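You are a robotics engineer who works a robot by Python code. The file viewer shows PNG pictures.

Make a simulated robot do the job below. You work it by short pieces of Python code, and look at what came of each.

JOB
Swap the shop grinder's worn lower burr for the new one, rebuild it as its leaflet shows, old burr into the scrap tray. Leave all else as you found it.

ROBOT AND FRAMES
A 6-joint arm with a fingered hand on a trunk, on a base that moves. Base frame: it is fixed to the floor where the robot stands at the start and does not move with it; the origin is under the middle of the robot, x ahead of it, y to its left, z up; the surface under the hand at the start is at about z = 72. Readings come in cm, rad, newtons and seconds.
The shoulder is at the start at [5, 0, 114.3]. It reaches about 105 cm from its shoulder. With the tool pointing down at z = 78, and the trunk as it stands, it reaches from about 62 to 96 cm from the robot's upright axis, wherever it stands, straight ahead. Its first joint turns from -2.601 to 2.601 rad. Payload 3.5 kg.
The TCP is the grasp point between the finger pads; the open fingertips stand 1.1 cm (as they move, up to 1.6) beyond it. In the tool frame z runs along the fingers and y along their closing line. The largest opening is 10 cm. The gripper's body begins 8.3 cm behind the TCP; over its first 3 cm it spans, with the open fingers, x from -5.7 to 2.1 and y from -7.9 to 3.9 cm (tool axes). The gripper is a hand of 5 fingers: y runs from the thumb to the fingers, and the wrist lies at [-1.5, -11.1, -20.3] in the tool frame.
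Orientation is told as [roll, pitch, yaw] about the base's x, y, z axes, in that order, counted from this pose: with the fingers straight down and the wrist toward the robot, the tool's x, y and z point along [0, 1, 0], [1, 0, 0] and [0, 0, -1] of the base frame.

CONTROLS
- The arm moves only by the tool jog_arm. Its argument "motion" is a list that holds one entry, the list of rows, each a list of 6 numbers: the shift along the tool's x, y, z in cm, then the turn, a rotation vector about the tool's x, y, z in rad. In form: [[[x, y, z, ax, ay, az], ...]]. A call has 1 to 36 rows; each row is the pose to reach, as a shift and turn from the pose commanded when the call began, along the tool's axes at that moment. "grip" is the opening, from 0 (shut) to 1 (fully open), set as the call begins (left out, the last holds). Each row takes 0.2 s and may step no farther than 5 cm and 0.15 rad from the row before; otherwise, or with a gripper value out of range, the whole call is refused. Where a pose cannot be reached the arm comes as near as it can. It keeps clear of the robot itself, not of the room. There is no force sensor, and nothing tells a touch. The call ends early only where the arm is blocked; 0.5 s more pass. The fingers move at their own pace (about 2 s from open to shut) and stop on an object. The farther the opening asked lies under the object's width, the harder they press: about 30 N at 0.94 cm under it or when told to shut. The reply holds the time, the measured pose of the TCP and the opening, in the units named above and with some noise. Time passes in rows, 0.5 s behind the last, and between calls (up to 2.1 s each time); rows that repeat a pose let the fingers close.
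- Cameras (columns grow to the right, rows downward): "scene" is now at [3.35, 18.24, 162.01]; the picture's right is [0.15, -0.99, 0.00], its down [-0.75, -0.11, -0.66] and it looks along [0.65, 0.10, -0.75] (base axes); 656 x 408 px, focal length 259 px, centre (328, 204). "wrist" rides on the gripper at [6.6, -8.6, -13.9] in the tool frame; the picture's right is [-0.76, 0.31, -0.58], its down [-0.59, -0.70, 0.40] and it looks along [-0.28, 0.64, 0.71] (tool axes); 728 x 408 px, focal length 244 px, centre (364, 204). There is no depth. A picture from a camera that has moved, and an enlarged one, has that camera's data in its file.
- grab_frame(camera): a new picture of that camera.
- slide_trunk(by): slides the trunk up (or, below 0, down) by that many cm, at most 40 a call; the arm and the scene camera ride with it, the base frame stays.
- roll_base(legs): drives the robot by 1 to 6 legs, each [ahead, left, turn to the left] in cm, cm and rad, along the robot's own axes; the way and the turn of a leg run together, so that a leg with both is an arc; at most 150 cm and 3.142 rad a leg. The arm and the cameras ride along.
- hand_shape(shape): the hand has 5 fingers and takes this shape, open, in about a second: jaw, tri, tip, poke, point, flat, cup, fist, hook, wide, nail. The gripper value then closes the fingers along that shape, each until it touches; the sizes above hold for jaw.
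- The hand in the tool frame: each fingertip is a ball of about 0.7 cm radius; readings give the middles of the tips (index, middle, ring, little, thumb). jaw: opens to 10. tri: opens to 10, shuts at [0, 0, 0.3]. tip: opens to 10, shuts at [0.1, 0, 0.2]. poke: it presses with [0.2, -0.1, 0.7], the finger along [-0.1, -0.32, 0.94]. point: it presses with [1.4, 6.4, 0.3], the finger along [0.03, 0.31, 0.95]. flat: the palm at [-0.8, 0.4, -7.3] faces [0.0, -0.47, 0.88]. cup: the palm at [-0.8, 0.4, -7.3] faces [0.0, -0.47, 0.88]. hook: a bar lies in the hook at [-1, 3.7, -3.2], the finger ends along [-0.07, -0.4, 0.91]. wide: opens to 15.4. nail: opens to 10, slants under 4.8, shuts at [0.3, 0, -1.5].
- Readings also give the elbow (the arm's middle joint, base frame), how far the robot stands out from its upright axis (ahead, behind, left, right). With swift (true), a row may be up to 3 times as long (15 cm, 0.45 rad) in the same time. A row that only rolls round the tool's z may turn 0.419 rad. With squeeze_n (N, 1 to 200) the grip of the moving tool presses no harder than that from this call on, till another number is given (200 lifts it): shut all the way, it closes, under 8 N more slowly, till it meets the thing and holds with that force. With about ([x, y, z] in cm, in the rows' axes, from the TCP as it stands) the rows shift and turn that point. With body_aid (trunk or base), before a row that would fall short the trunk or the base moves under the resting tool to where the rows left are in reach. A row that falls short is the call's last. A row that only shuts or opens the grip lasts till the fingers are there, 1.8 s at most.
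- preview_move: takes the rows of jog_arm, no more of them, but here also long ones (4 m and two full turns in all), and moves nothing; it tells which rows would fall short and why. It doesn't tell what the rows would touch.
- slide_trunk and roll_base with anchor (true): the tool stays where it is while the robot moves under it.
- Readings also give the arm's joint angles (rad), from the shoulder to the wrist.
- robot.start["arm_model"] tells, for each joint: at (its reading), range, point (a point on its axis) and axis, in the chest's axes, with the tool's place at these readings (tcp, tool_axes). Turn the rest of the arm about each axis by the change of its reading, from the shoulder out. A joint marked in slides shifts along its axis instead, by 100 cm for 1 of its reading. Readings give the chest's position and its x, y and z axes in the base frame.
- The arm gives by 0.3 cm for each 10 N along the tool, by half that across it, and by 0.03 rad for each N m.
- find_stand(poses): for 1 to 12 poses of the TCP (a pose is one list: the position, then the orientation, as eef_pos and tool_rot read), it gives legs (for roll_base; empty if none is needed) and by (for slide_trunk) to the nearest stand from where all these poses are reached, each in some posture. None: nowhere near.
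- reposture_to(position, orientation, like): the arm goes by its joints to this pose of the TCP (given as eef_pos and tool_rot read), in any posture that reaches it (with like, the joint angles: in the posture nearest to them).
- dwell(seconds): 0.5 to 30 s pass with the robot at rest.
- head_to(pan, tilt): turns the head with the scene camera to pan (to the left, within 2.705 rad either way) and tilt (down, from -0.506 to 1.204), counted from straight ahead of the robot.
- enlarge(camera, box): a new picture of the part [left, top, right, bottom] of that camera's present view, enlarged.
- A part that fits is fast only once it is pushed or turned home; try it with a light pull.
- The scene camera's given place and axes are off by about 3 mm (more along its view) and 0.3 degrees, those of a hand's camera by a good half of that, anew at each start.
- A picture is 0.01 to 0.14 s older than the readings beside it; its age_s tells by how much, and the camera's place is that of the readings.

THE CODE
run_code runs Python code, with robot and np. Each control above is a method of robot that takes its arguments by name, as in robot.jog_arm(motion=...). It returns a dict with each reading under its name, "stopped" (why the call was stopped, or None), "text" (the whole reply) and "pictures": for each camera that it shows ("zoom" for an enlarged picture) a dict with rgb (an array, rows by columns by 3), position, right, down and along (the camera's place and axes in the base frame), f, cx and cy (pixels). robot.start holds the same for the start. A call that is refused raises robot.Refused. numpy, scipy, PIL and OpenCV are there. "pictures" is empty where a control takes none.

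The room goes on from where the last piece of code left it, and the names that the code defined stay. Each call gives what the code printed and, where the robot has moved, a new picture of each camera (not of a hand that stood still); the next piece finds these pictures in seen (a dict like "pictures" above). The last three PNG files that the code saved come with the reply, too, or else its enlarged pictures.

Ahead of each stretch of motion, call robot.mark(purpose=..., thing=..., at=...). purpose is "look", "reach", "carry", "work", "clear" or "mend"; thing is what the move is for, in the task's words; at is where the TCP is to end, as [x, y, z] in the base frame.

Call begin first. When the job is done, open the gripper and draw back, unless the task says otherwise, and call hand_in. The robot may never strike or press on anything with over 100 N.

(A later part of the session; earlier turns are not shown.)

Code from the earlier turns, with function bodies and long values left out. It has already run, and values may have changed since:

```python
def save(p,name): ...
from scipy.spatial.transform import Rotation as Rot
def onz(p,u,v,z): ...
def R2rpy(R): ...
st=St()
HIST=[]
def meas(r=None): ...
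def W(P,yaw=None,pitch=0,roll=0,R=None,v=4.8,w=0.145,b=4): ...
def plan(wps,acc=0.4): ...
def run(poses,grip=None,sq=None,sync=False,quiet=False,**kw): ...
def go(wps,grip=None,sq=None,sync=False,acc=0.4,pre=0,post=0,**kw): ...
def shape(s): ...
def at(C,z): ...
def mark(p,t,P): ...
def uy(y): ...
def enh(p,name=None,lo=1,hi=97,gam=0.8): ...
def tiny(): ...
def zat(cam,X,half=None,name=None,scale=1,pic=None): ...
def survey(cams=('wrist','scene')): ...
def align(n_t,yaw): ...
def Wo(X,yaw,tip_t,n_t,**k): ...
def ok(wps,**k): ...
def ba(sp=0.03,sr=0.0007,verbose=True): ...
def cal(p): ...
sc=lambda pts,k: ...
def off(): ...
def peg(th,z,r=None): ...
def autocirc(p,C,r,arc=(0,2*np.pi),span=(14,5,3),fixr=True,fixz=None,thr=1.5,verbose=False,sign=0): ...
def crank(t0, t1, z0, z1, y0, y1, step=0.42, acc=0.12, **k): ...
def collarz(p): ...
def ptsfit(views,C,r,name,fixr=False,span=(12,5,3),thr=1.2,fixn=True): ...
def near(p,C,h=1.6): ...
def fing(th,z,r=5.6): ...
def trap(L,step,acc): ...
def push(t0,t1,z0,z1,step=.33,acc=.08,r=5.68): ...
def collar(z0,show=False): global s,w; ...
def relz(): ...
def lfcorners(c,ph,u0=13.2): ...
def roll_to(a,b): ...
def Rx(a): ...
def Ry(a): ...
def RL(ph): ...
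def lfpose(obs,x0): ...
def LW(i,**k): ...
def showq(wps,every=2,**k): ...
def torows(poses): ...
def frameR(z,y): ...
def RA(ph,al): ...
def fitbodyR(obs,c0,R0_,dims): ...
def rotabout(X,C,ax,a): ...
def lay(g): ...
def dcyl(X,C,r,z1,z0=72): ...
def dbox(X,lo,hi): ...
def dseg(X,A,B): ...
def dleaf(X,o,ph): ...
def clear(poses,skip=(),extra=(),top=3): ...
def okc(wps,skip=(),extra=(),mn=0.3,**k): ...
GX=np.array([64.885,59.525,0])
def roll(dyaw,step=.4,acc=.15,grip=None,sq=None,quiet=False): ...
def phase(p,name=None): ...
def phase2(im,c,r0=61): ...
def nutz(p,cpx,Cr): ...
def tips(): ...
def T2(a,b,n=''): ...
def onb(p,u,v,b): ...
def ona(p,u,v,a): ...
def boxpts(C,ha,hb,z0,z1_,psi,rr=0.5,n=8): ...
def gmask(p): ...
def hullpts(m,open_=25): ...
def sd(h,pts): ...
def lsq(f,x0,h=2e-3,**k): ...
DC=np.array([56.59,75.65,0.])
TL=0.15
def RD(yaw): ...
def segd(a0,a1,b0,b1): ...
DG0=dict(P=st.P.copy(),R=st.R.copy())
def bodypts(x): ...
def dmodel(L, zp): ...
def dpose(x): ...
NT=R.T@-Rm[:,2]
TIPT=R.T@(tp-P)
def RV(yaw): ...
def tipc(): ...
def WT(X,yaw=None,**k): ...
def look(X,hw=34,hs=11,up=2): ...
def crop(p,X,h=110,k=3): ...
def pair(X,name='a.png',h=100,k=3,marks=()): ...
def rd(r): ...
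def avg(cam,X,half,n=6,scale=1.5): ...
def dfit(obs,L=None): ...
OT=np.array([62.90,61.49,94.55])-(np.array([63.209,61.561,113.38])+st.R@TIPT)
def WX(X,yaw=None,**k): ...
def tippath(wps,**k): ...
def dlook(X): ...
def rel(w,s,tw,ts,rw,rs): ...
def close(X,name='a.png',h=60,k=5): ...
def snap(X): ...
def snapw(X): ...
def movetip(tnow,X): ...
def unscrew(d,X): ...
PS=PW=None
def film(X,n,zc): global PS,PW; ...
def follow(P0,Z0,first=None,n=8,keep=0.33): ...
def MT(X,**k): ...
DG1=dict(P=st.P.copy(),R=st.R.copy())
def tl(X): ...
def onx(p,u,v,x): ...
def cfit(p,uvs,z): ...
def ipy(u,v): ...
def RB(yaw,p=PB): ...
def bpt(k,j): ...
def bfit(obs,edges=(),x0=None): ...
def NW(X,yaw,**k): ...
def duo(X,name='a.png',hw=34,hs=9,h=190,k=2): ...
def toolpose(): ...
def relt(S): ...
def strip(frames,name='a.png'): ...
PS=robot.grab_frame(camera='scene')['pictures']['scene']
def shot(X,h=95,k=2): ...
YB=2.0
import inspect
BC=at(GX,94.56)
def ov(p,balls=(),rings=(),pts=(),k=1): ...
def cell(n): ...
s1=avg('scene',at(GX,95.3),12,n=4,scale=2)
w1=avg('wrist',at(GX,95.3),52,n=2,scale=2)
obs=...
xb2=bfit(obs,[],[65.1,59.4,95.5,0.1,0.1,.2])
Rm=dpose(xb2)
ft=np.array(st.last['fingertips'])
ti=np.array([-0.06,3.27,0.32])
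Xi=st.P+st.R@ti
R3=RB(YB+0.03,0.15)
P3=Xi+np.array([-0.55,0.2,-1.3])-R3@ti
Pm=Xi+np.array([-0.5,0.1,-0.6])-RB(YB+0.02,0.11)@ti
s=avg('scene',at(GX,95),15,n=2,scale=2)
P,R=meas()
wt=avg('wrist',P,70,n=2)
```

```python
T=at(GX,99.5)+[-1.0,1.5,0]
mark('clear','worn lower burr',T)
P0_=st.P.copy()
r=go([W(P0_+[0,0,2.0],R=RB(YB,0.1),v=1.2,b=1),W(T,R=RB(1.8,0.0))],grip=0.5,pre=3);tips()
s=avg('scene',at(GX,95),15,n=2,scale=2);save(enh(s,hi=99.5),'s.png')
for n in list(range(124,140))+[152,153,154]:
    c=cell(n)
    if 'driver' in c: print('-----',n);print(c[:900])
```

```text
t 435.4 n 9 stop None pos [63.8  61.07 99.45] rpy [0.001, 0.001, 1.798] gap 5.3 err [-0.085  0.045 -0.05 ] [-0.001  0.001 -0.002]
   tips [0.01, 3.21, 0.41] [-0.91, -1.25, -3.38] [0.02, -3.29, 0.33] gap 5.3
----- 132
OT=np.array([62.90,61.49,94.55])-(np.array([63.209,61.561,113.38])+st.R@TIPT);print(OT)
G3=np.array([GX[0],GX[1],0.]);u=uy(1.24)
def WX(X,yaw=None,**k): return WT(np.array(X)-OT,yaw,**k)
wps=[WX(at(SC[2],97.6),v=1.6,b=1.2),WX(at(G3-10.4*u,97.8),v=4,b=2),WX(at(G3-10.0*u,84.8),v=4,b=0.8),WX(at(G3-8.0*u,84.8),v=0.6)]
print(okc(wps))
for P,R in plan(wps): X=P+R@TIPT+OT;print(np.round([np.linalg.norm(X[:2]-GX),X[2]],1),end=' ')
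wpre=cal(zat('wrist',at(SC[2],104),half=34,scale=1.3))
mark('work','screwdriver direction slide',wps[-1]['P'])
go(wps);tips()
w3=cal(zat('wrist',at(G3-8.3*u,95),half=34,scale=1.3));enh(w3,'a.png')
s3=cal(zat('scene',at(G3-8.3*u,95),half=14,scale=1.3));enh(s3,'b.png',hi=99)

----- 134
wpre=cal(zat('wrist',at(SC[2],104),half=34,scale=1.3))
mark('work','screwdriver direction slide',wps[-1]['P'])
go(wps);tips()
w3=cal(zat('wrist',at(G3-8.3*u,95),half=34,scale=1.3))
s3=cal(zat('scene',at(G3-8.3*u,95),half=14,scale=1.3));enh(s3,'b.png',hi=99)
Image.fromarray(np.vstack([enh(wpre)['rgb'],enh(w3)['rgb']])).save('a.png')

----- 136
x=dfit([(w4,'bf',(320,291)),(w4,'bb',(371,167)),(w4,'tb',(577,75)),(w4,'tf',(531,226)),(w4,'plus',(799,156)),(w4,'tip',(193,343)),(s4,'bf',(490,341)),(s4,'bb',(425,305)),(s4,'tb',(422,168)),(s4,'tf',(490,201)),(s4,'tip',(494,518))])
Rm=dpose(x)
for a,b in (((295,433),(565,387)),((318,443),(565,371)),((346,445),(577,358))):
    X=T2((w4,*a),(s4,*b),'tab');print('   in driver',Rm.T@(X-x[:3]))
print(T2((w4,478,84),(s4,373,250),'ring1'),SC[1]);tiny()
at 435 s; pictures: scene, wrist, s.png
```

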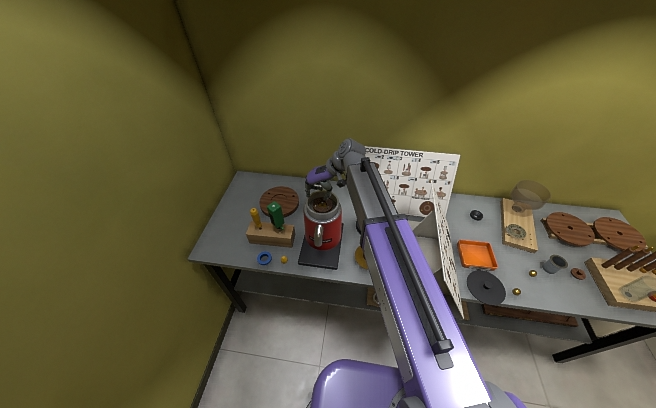

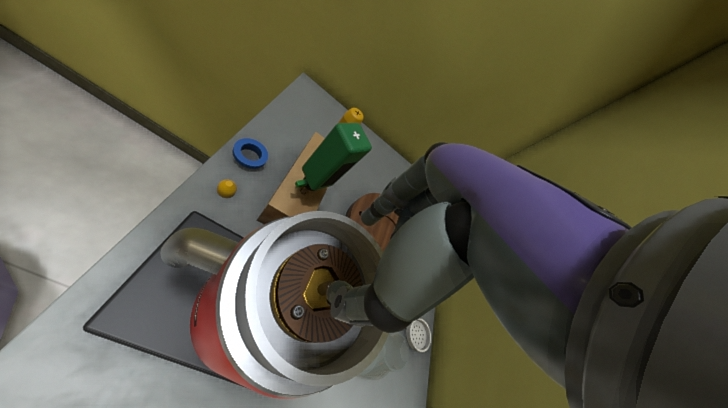

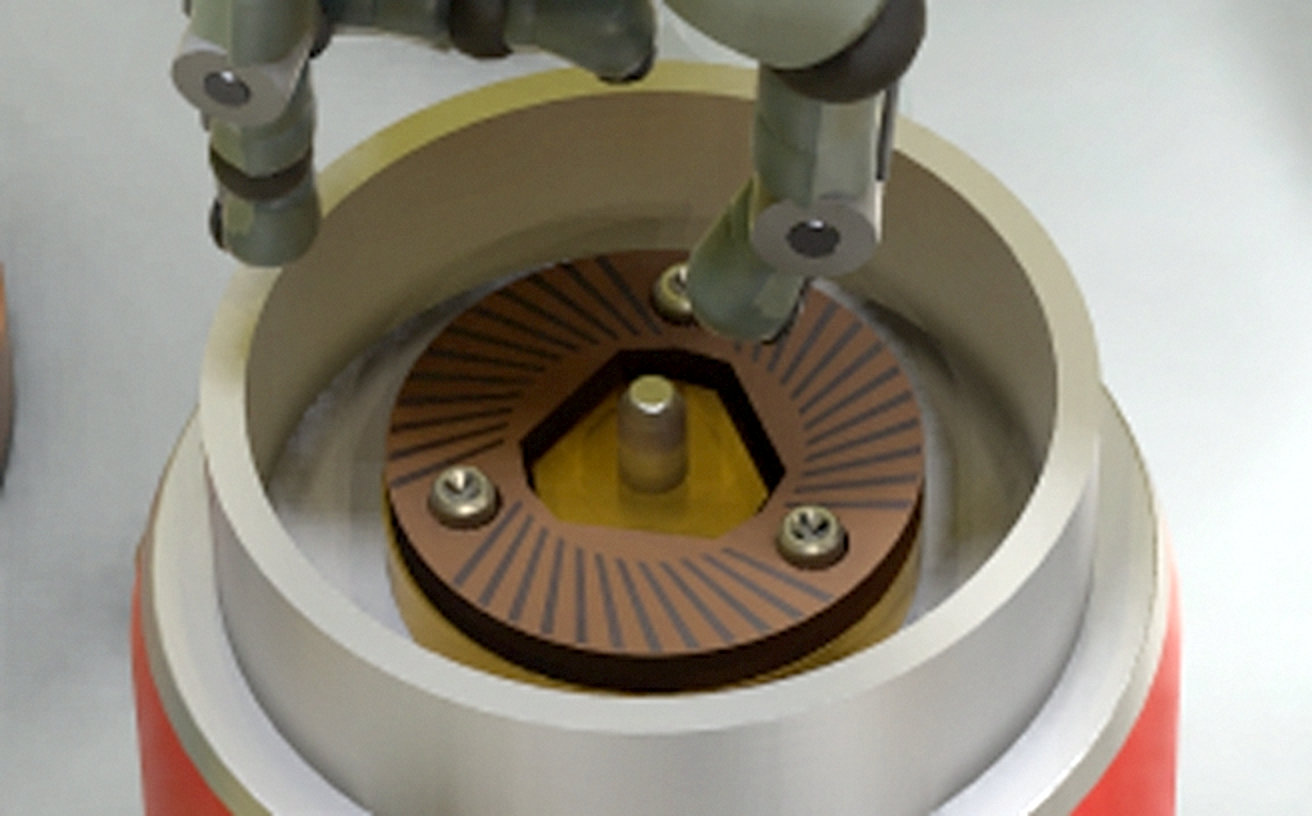

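```python
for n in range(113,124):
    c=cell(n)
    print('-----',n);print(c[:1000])
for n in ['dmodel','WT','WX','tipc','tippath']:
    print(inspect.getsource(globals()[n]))
print(TIPT,OT,DG1,TL,RV)
w4=avg('wrist',at(DC,87),62,n=2,scale=1.5);s4=avg('scene',at(DC,87),24,n=3,scale=1.5);enh(w4,'a.png');enh(s4,'s.png',hi=99)
```

```text
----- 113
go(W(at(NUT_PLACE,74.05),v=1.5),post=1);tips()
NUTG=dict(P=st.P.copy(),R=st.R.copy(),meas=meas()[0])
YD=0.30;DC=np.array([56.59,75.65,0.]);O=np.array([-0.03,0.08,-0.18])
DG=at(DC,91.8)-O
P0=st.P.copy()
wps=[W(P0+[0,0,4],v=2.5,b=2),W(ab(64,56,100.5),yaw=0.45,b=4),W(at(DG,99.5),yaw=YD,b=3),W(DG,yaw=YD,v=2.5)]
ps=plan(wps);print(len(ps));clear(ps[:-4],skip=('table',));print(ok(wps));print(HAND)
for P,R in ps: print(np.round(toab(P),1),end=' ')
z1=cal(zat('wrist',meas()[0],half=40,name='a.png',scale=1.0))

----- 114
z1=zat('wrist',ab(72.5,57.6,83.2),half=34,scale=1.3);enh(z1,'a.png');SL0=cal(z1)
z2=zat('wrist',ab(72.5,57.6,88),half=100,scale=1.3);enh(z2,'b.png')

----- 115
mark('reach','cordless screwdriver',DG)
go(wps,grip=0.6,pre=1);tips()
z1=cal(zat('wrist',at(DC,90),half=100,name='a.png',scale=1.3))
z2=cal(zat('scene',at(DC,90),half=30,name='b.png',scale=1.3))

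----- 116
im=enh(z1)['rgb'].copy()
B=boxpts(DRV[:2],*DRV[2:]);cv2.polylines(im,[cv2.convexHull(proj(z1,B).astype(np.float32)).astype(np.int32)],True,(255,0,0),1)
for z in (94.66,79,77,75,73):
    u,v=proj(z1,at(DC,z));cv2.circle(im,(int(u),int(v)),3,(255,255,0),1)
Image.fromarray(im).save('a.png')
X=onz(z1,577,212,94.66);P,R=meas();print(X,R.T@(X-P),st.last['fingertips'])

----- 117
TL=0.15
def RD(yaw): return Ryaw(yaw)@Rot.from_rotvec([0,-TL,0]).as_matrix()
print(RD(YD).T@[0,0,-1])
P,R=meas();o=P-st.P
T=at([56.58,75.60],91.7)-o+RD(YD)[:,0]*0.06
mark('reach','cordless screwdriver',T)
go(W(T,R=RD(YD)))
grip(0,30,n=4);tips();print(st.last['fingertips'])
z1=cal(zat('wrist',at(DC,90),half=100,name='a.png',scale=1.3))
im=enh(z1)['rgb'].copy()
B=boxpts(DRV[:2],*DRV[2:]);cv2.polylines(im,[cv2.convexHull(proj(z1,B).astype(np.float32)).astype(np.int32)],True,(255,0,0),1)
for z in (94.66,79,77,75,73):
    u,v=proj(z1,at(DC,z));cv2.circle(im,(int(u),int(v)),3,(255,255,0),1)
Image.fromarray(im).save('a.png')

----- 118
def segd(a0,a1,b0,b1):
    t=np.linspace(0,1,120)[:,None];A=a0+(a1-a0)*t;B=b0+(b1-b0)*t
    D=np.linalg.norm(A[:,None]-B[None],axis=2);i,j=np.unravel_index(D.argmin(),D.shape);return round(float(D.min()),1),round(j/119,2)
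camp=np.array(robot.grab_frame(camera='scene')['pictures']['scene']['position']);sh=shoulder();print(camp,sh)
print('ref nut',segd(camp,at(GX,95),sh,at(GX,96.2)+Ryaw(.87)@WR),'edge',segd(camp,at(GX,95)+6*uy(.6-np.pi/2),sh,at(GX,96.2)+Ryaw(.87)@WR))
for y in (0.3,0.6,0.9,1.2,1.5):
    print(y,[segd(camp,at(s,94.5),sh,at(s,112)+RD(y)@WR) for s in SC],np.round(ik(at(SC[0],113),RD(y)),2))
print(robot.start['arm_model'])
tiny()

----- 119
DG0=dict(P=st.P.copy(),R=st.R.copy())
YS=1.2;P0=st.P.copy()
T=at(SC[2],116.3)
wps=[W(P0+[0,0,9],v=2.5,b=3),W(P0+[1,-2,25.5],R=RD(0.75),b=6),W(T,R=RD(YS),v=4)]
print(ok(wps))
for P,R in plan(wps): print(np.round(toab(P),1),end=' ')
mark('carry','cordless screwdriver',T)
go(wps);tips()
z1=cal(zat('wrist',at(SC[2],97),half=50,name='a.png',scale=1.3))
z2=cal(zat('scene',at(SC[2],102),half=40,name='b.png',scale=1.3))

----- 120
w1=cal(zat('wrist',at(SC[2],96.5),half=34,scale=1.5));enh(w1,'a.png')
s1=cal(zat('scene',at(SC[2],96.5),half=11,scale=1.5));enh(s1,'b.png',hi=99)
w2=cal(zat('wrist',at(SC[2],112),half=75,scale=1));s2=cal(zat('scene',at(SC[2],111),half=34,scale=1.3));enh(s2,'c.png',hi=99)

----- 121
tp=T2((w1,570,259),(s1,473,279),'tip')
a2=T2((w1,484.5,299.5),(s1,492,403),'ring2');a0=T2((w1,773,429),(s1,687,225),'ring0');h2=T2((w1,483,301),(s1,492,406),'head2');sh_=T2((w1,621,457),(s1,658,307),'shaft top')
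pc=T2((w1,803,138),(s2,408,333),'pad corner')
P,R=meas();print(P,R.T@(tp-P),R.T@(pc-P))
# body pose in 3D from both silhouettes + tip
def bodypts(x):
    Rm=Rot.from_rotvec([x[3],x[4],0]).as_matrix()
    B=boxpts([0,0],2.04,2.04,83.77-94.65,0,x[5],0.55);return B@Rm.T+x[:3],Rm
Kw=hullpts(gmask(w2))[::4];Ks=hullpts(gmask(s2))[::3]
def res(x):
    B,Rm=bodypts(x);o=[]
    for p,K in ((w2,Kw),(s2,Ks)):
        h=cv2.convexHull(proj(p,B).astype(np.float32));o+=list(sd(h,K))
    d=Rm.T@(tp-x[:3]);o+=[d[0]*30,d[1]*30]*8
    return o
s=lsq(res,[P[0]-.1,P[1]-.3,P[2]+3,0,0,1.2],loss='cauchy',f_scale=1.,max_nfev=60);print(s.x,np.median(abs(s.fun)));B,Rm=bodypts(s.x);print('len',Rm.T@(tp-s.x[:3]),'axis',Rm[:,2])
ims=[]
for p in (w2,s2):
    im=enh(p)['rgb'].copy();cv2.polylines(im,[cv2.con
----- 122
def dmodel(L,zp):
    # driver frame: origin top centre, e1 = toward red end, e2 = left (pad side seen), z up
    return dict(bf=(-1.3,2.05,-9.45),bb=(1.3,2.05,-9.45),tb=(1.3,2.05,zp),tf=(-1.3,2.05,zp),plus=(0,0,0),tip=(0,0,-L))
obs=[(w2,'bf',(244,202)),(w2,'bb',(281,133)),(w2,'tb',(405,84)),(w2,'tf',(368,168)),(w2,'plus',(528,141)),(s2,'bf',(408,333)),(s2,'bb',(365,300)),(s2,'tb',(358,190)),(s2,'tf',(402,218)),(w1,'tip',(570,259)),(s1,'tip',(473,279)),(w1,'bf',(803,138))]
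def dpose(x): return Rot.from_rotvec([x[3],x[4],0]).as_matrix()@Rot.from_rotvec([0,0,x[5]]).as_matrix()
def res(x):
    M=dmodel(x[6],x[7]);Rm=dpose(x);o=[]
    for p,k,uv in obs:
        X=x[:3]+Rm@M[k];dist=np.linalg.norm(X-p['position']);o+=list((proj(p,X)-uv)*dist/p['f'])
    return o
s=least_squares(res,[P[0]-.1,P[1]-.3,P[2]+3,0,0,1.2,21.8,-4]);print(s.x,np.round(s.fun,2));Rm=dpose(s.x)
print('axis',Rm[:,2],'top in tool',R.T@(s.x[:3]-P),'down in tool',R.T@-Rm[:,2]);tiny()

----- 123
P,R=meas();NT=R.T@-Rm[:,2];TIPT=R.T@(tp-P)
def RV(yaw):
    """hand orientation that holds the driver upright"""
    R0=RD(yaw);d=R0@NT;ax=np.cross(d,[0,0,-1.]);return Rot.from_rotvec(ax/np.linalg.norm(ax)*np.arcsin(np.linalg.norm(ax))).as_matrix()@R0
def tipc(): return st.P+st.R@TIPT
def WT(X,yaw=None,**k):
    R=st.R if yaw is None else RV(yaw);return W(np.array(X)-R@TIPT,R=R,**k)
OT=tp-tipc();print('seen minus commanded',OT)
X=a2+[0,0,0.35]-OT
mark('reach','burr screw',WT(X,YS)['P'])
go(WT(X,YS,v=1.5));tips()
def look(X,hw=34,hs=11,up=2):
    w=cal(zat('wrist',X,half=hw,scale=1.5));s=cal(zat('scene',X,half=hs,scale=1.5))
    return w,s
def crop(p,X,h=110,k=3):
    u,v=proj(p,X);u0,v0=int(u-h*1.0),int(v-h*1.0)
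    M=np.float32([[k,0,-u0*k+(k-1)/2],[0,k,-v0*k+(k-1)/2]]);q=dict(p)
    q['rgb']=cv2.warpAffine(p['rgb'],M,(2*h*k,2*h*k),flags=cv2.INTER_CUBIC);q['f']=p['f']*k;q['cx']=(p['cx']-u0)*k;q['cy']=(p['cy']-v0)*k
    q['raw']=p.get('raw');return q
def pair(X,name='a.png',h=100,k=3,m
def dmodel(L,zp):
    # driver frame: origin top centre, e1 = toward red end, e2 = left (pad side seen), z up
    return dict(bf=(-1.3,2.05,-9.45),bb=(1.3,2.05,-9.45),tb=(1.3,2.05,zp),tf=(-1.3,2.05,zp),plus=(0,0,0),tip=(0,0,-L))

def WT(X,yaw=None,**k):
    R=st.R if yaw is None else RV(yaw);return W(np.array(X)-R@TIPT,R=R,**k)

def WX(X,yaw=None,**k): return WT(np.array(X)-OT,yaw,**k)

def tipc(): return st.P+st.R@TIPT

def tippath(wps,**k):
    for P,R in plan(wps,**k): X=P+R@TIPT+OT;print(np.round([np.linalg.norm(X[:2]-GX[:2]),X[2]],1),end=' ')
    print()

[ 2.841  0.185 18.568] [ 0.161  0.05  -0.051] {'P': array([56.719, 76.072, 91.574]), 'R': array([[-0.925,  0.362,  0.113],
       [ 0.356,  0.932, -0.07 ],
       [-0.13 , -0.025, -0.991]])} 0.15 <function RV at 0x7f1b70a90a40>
at 435 s; pictures: a.png, s.png
```

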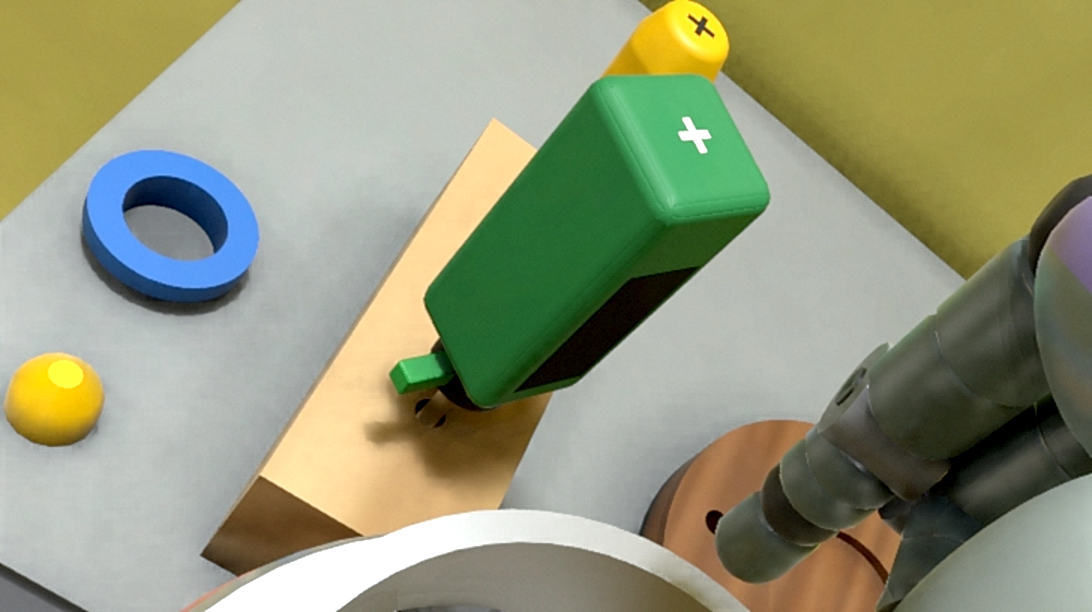

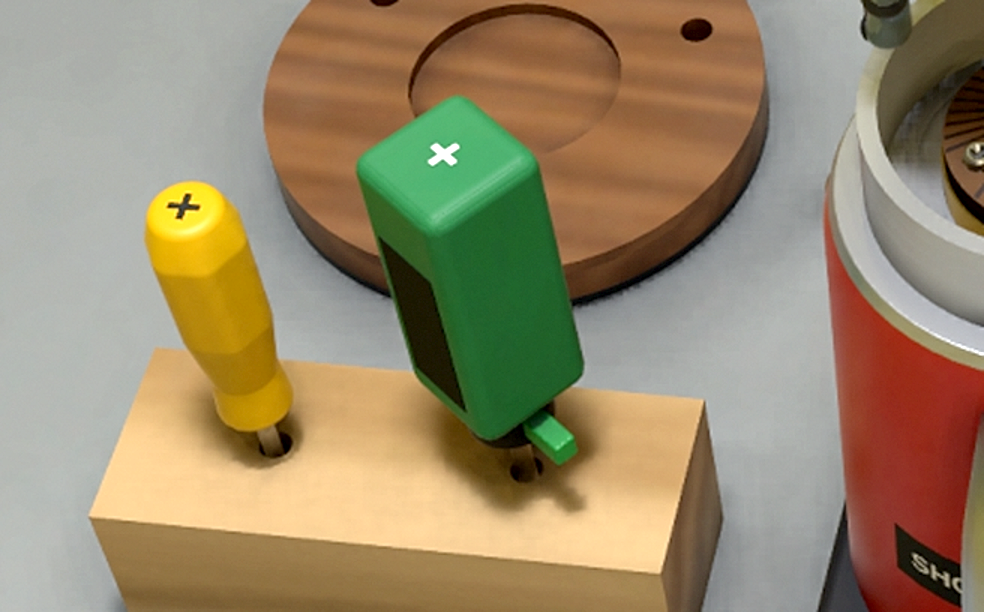

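```python
top=T2((w4,694,134),(s4,443,154),'plus');hole=T2((w4,431,412),(s4,527,468),'hole')
a1=T2((w4,516,392),(s4,466,411),'pad bottom front');
for p,uvs in ((w4,[(600,80),(710,77),(768,200),(665,218)]),(s4,[(360,168),(458,98),(535,158),(437,228)])):
    X=[onz(p,*uv,top[2]-0.15) for uv in uvs];print([round(float(np.arctan2(*(X[(i+1)%4]-X[i])[1::-1])%(np.pi/2)),3) for i in range(4)],np.mean(X,0))
print('DG0',DG0['P'],R2rpy(DG0['R']),[ (h[5],h[2]) for h in HIST if 225<h[5]<236]);print(R2rpy(DG1['R']),NT);tiny()
```

```text
plus [56.51 75.85 94.75] ab [74.71 58.01 94.75] [0. 0.]
hole [56.39 75.4  79.3 ] ab [74.47 57.61 79.3 ] [0.03 0.03]
pad bottom front [57.68 78.61 79.21] ab [76.57 60.36 79.21] [0.13 0.13]
[1.194, 1.123, 1.222, 1.143] [56.57  75.624 94.596]
[1.255, 1.251, 1.237, 1.268] [56.385 75.637 94.596]
DG0 [56.582 75.427 91.731] [-0.15  0.    0.3 ] [(227.4, array([47.72, 69.34, 76.3 ])), (228.2, array([47.77, 69.32, 73.99])), (232.7, array([56.6 , 75.8 , 91.94])), (233.9, array([56.46, 75.5 , 91.6 ]))]
[-0.131  0.025  1.2  ] [0.13  0.025 0.991]
at 435 s; pictures: t.png
```

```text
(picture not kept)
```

```python
O=np.array([-0.08,0.05,-0.1]);Rg=RD(1.2)
T=np.array([56.5,75.72,91.62])+0.06*Rg[:,0]-O
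mark('mend','cordless screwdriver',T)
shape('tri')
wps=[W(T+[0.3,-0.8,7.3],R=Rg,b=3),W(T,R=Rg,v=2.5)]
ps=plan(wps);print(len(ps));assert ok(wps)
go(wps,grip=0.62,post=0);tips()
w4=avg('wrist',at(DC,90),100,n=1,scale=1.3);s4=avg('scene',at(DC,90),24,n=2,scale=1.5);enh(w4,'a.png');enh(s4,'s.png',hi=99)
```

```text
t 436.3 tri 9.71 [[0.78, 5.53, 0.0], [-0.89, 5.12, 0.4], [-2.26, -1.72, -4.07], [-3.25, -1.47, -4.85], [-0.04, -5.73, 0.25]] [63.79, 61.07, 99.46]
9
t 438.7 n 9 stop None pos [56.34 75.74 91.53] rpy [-0.151, 0.0, 1.202] gap 6.4 err [-0.185  0.049 -0.181] [-0.    -0.001  0.002]
   tips [0.94, 3.81, 0.43] [-0.82, 3.76, 0.39] [-0.03, -3.94, 0.26] gap 6.4
at 439 s; pictures: scene, wrist, a.png, s.png
```

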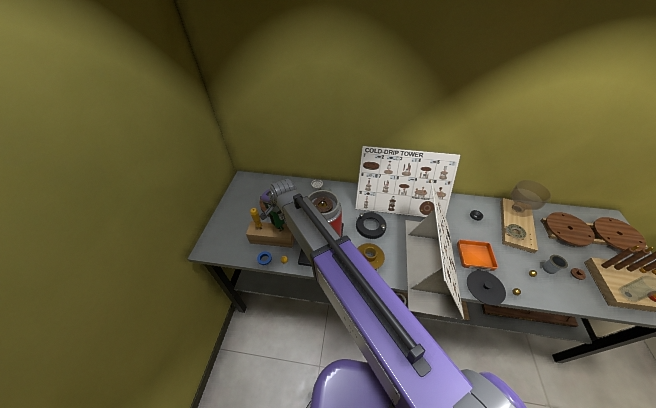

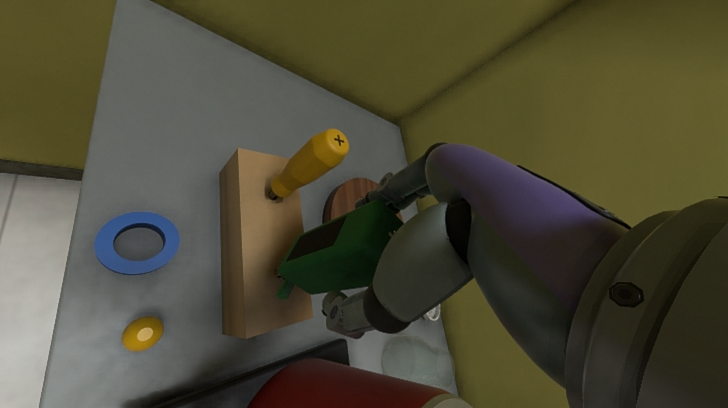

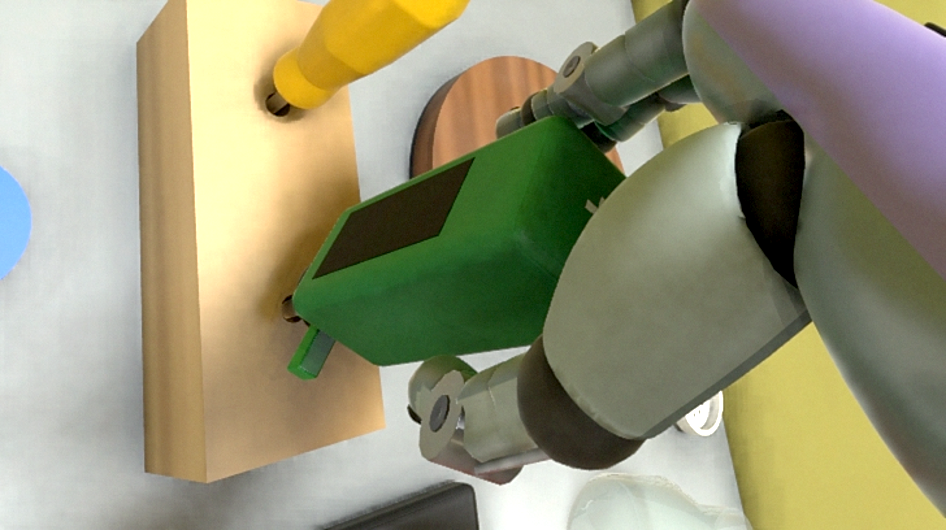

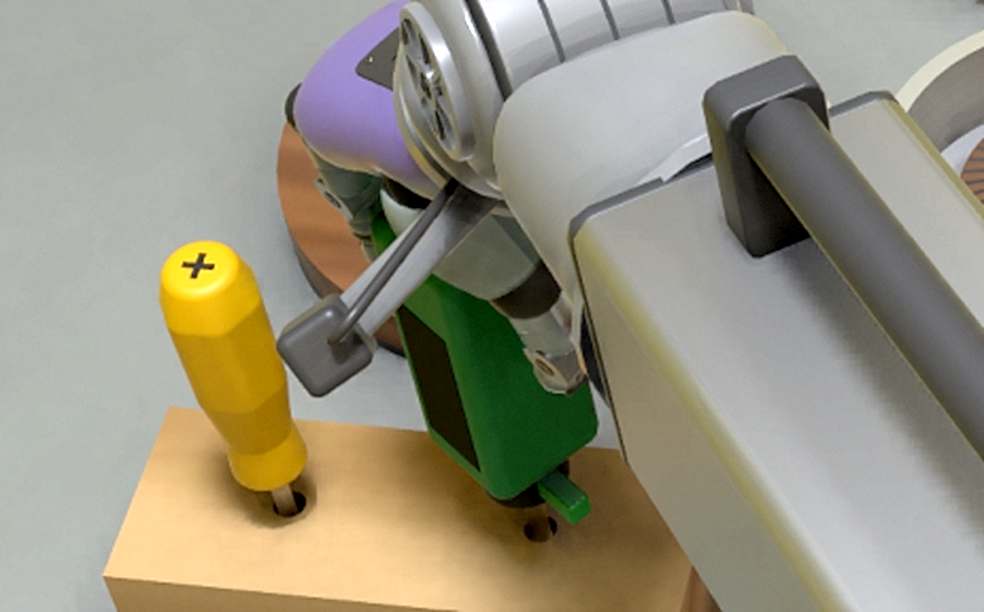

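```python
run([(st.P+[0.1,0,0],st.R)]+[(st.P+[0.1,0,0],st.R)]*3,grip=0,sq=30);tips()
P0=st.P.copy();S1=at(GX,94.96)+2.8*uy(-1.827)
Wf=WX(at(S1,96.4),1.2,v=3.5)
wps=[W(P0+[0,0,9],v=2.5,b=3),W(P0+[1,-2,25.6],R=RV(1.2),b=5),W(Wf['P']+[-1,2,1.2],R=RV(1.2),b=2),Wf]
for P,R in plan(wps): X=P+R@TIPT+OT;print(np.round([np.linalg.norm(X[:2]-GX[:2]),X[2]],1),end=' ')
assert ok(wps)
mark('carry','cordless screwdriver',Wf['P']);go(wps,post=1);tips()
w,s=pair(at(S1,95.6),h=120,k=3);w4,s4=dlook(at(S1,96.4))
```

```text
t 441.0 n 4 stop None pos [56.53 75.77 91.46] rpy [-0.151, 0.0, 1.202] gap 3.68 err [-0.095  0.079 -0.251] [-0.    -0.001  0.002]
   tips [0.9, 2.16, 0.39] [-0.85, 2.29, 0.39] [0.04, -3.4, 0.3] gap 3.68
[18.3 73.8] [18.3 76.2] [18.3 78.7] [18.2 81.1] [18.  83.8] [17.4 88.1] [16.8 92.8] [15.  97.1] [10.6 98.2] [ 6.  97.9] [ 2.2 97.7] [ 2.2 96.8] [ 2.8 96.4] t 444.1 n 14 stop None pos [ 64.35  56.83 115.12] rpy [-0.13, 0.022, 1.205] gap 2.78 err [-0.134 -0.057 -0.11 ] [ 0.003 -0.     0.005]
   tips [0.92, 2.04, 0.37] [-0.91, 2.02, 0.32] [-0.07, -2.93, 0.25] gap 2.78
at 444 s; pictures: scene, wrist, a.png, b.png, c.png
```

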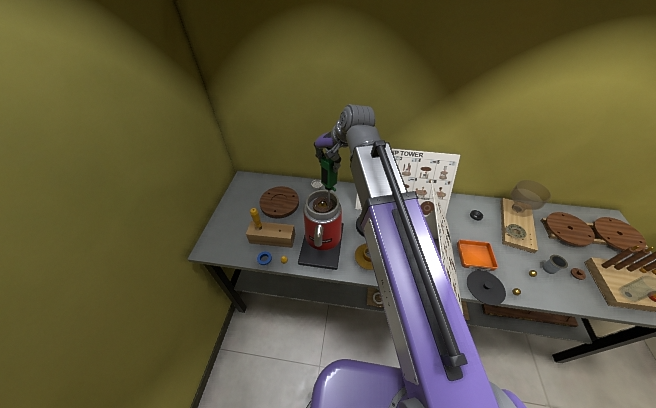

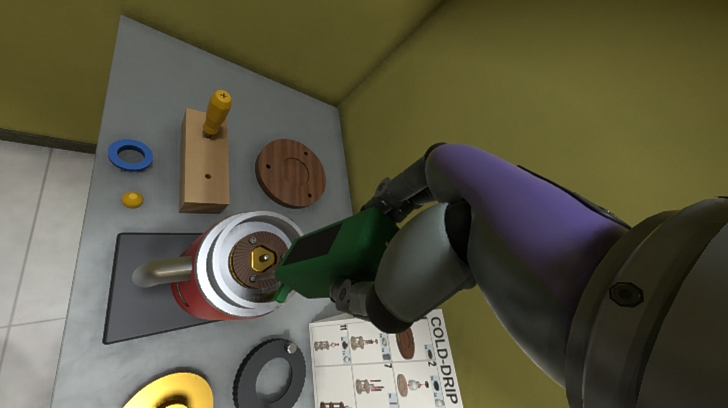

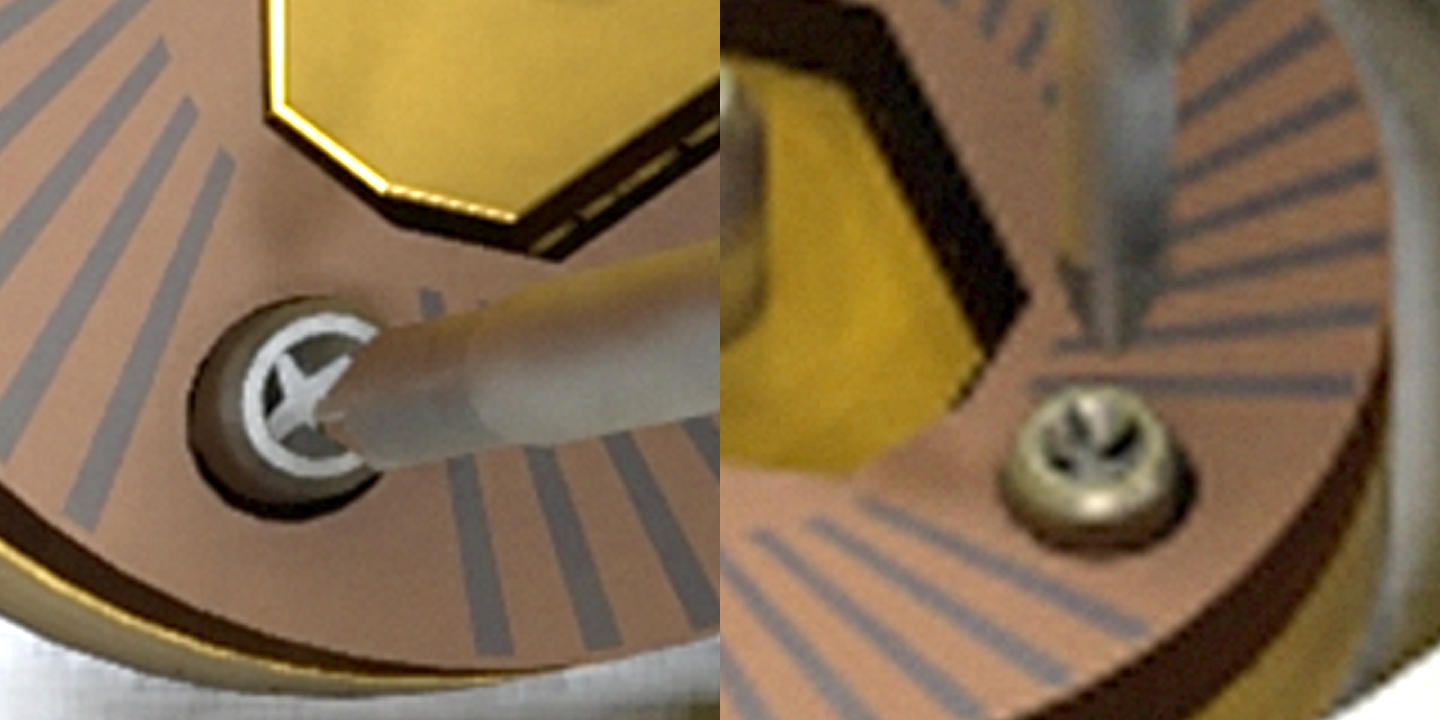

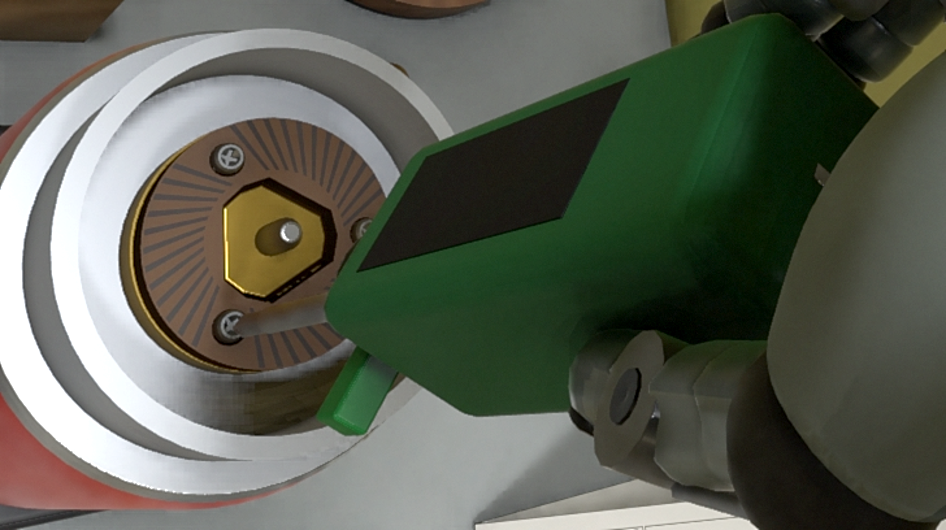

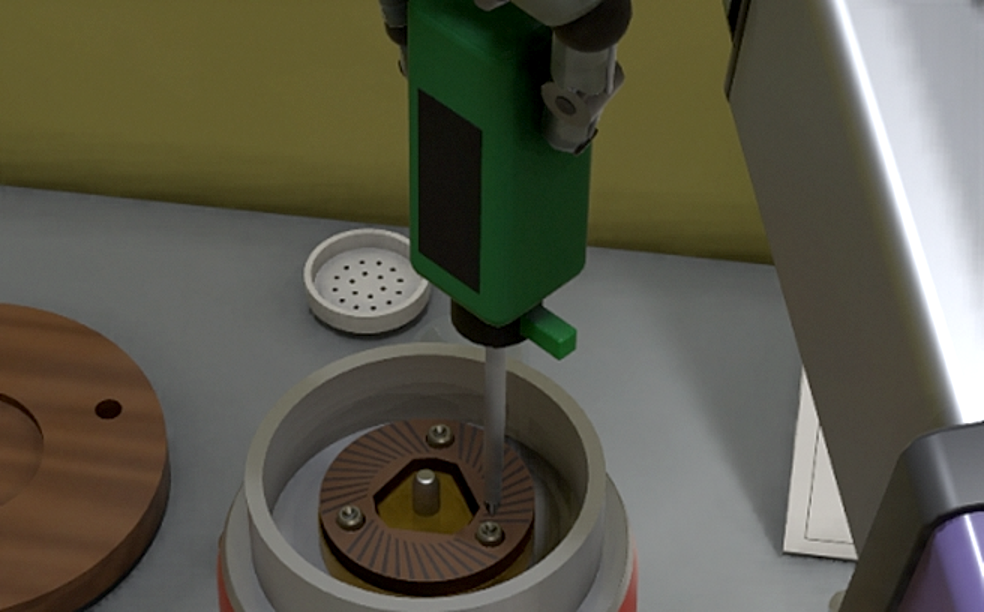

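```python
t_,r_=rel(w,s,(330,417),(1113,347),(322,393),(1098,436));tiny()
x=dfit([(w4,'bf',(357,271)),(w4,'bb',(426,157)),(w4,'tb',(629,78)),(w4,'tf',(563,217)),(w,'tip',(330,417)),(s4,'bf',(479,291)),(s4,'bb',(419,251)),(s4,'tb',(419,89)),(s4,'tf',(481,130)),(s,'tip',(1113,347))])
```

```text
tip [63.91 56.5  96.15] ab [76.67 37.39 96.15] [0.03 0.03]
ring [64.22 56.74 95.  ] ab [77.04 37.54 95.  ] [0. 0.]
tip-ring [-0.314 -0.244  1.152]
    [array([-0.26, -0.24,  1.  ]), array([-0.31, -0.26,  1.15]), array([-0.35, -0.28,  1.3 ])]
    [array([-0.2 , -0.17,  1.  ]), array([-0.32, -0.22,  1.15]), array([-0.44, -0.28,  1.3 ])]
[ 64.267  56.439 118.191   0.003   0.016   1.205] res 0.09 top in tool [-0.458 -0.463 -3.028] down in tool [0.145 0.019 0.989] e1 in tool [-0.002  1.    -0.019] tip [63.924 56.506 96.114]
at 444 s; pictures: t.png
```

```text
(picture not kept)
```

```python
P,R=meas();tipv=t_-P
dR=Rot.from_rotvec([-0.003,-0.016,0]).as_matrix();mv=dR@tipv-tipv;print(mv)
T=st.P+np.array([0.314,0.244,-0.85])-mv
mark('reach','burr screw',T)
go([W(T,R=dR@st.R,v=0.6)],post=1);tips()
w,s=pair(at(S1,95.1),h=100,k=3)
```

```text
[ 0.304 -0.057 -0.004]
t 444.9 n 3 stop None pos [ 64.44  57.33 114.31] rpy [-0.146, 0.026, 1.201] gap 2.77 err [-0.055  0.142 -0.074] [-0.003  0.002  0.001]
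   tips [0.92, 2.04, 0.37] [-0.91, 2.02, 0.32] [-0.07, -2.93, 0.25] gap 2.77
at 445 s; pictures: scene, wrist, a.png
```

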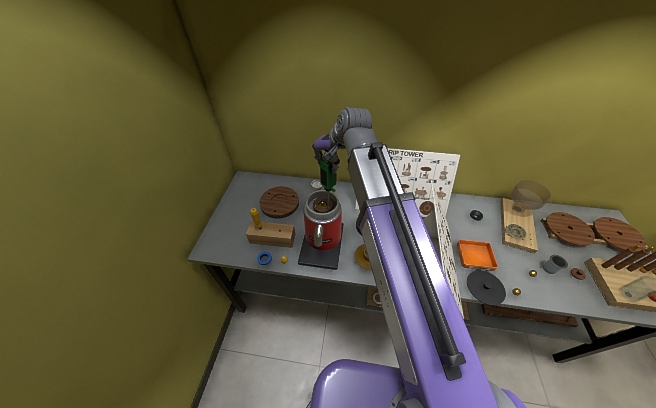

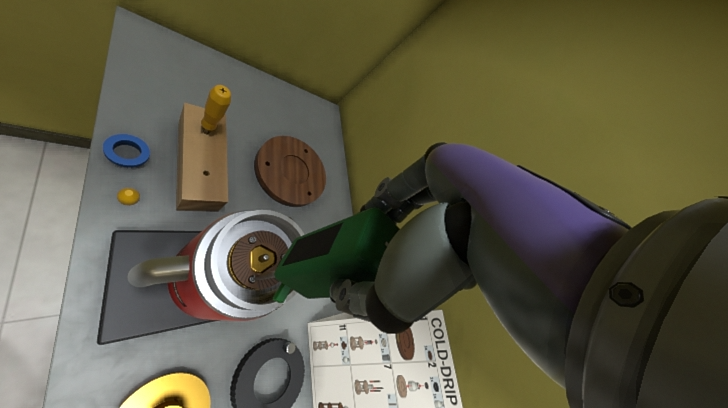

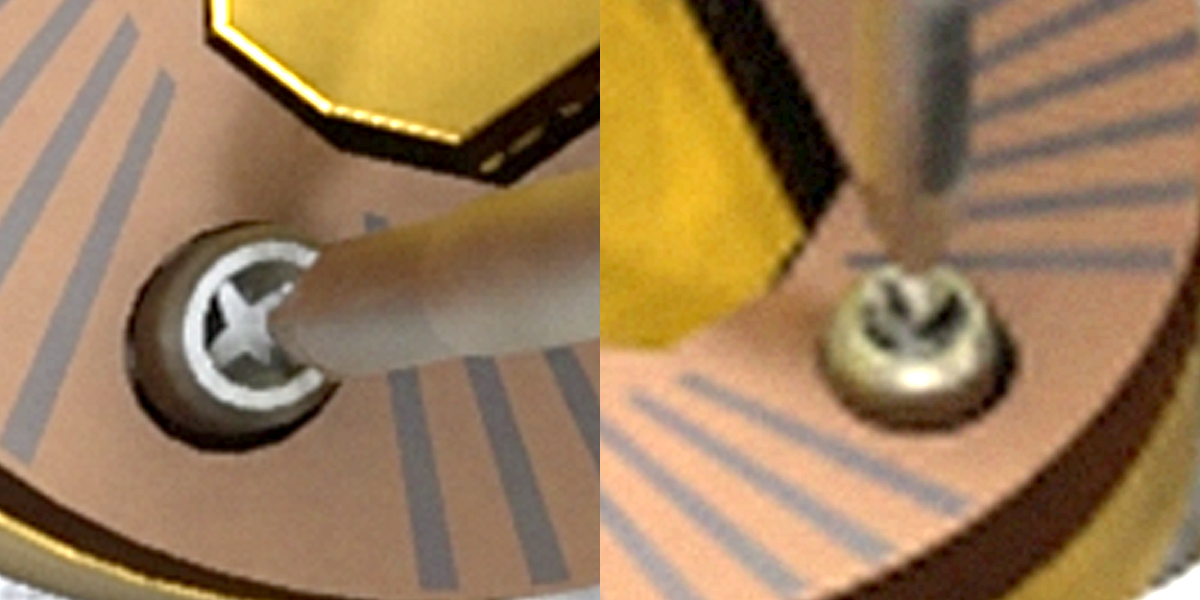

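```python
t_,r_=rel(w,s,(277,322),(916,270),(261,323),(917,313));d=t_-r_
assert np.linalg.norm(d[:2])<0.2
P0=st.P-0.7*np.array([d[0],d[1],0]);ze=meas()[0][2]-d[2]-0.45;print('engaged z',ze)
mark('work','burr screw',at(P0,ze))
def snaps2(X,h=45,k=3):
    a=crop(cal(zat('wrist',X,half=34,scale=1.5,pic=PW)),X,h,k);b=crop(cal(zat('scene',X,half=11,scale=1.5,pic=PS)),X,h,k)
    return np.vstack([enh(a,hi=99.5)['rgb'],enh(b,hi=99.5)['rgb']])
PS=robot.grab_frame(camera='scene')['pictures']['scene'];PW=robot.grab_frame(camera='wrist')['pictures']['wrist'];fr=[snaps2(S1)]
r=run([(at(P0,ze+z),st.R) for z in (.55,.25,-.05,-.3,-.5,-.5,-.5)],quiet=True);rd(r)
PW=robot.grab_frame(camera='wrist')['pictures']['wrist'];fr.append(snaps2(S1))
for i in range(2):
    r=run([(at(P0,ze-.5),st.R)]*2,quiet=True);rd(r);fr.append(snaps2(S1))
strip(fr)
```

```text
tip [63.89 56.62 95.73] ab [76.68 37.52 95.73] [0.01 0.01]
ring [63.97 56.66 95.29] ab [76.77 37.53 95.29] [0.02 0.02]
tip-ring [-0.082 -0.037  0.445]
    [array([-0.03, -0.02,  0.3 ]), array([-0.08, -0.04,  0.45]), array([-0.13, -0.06,  0.6 ])]
    [array([0.03, 0.02, 0.3 ]), array([-0.08, -0.03,  0.45]), array([-0.2 , -0.08,  0.6 ])]
engaged z 113.41482623394693
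446.8 [64.53, 57.11, 113.48] [-0.149, 0.024, 1.194] 2.82 [0.69, 2.12, 0.44] [-1.01, 1.86, 0.3] [0.85, -2.94, 0.28]
448.2 [64.28, 57.28, 113.34] [-0.144, 0.026, 1.197] 2.8 [0.78, 2.22, 0.4] [-0.92, 1.7, 0.22] [1.16, -3.05, 0.17]
449.2 [64.29, 57.28, 113.31] [-0.144, 0.027, 1.197] 2.8 [0.78, 2.22, 0.4] [-0.92, 1.7, 0.22] [1.35, -3.04, 0.22]
at 450 s; pictures: scene, wrist, a.png
```

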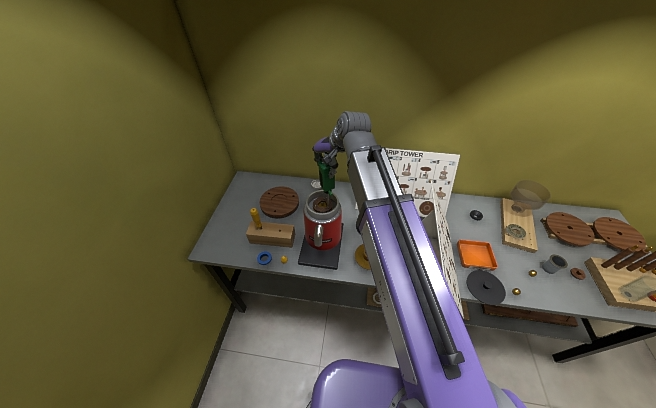

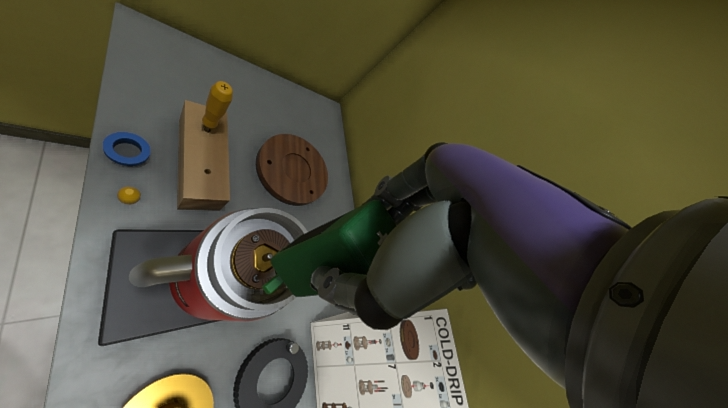

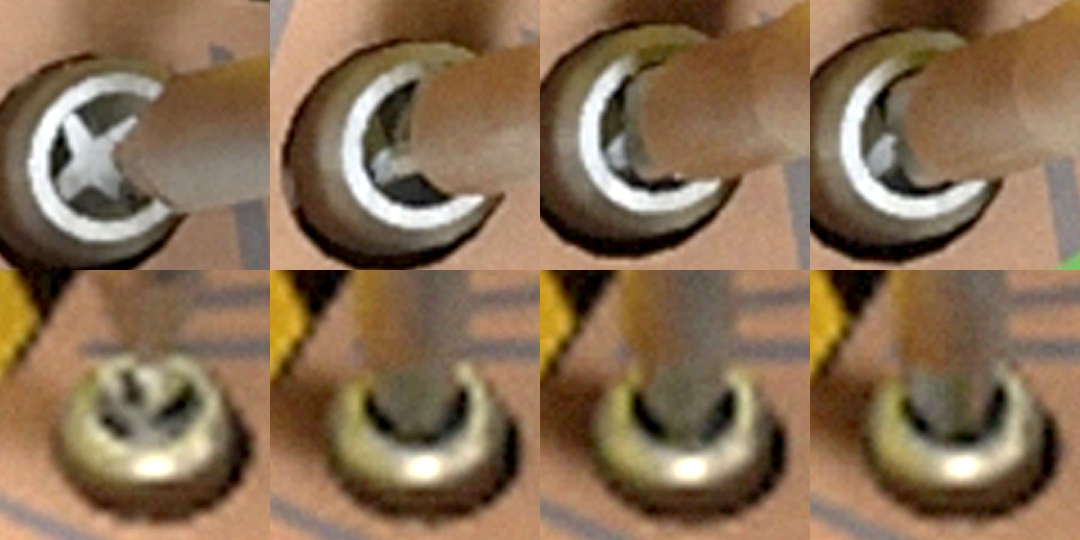

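```python
mark('mend','burr screw',at(P0,ze+0.3))
r=run([(at(P0,ze+z),st.R) for z in (-.1,.25)],quiet=True);rd(r)
w,s=pair(at(S1,95.1),h=100,k=3);w4,s4=dlook(at(S1,95))
```

```text
450.6 [64.45, 57.45, 113.5] [-0.147, 0.029, 1.203] 2.73 [0.86, 2.16, 0.39] [-0.88, 1.67, 0.22] [1.07, -3.01, 0.29]
at 451 s; pictures: scene, wrist, a.png, b.png, c.png
```

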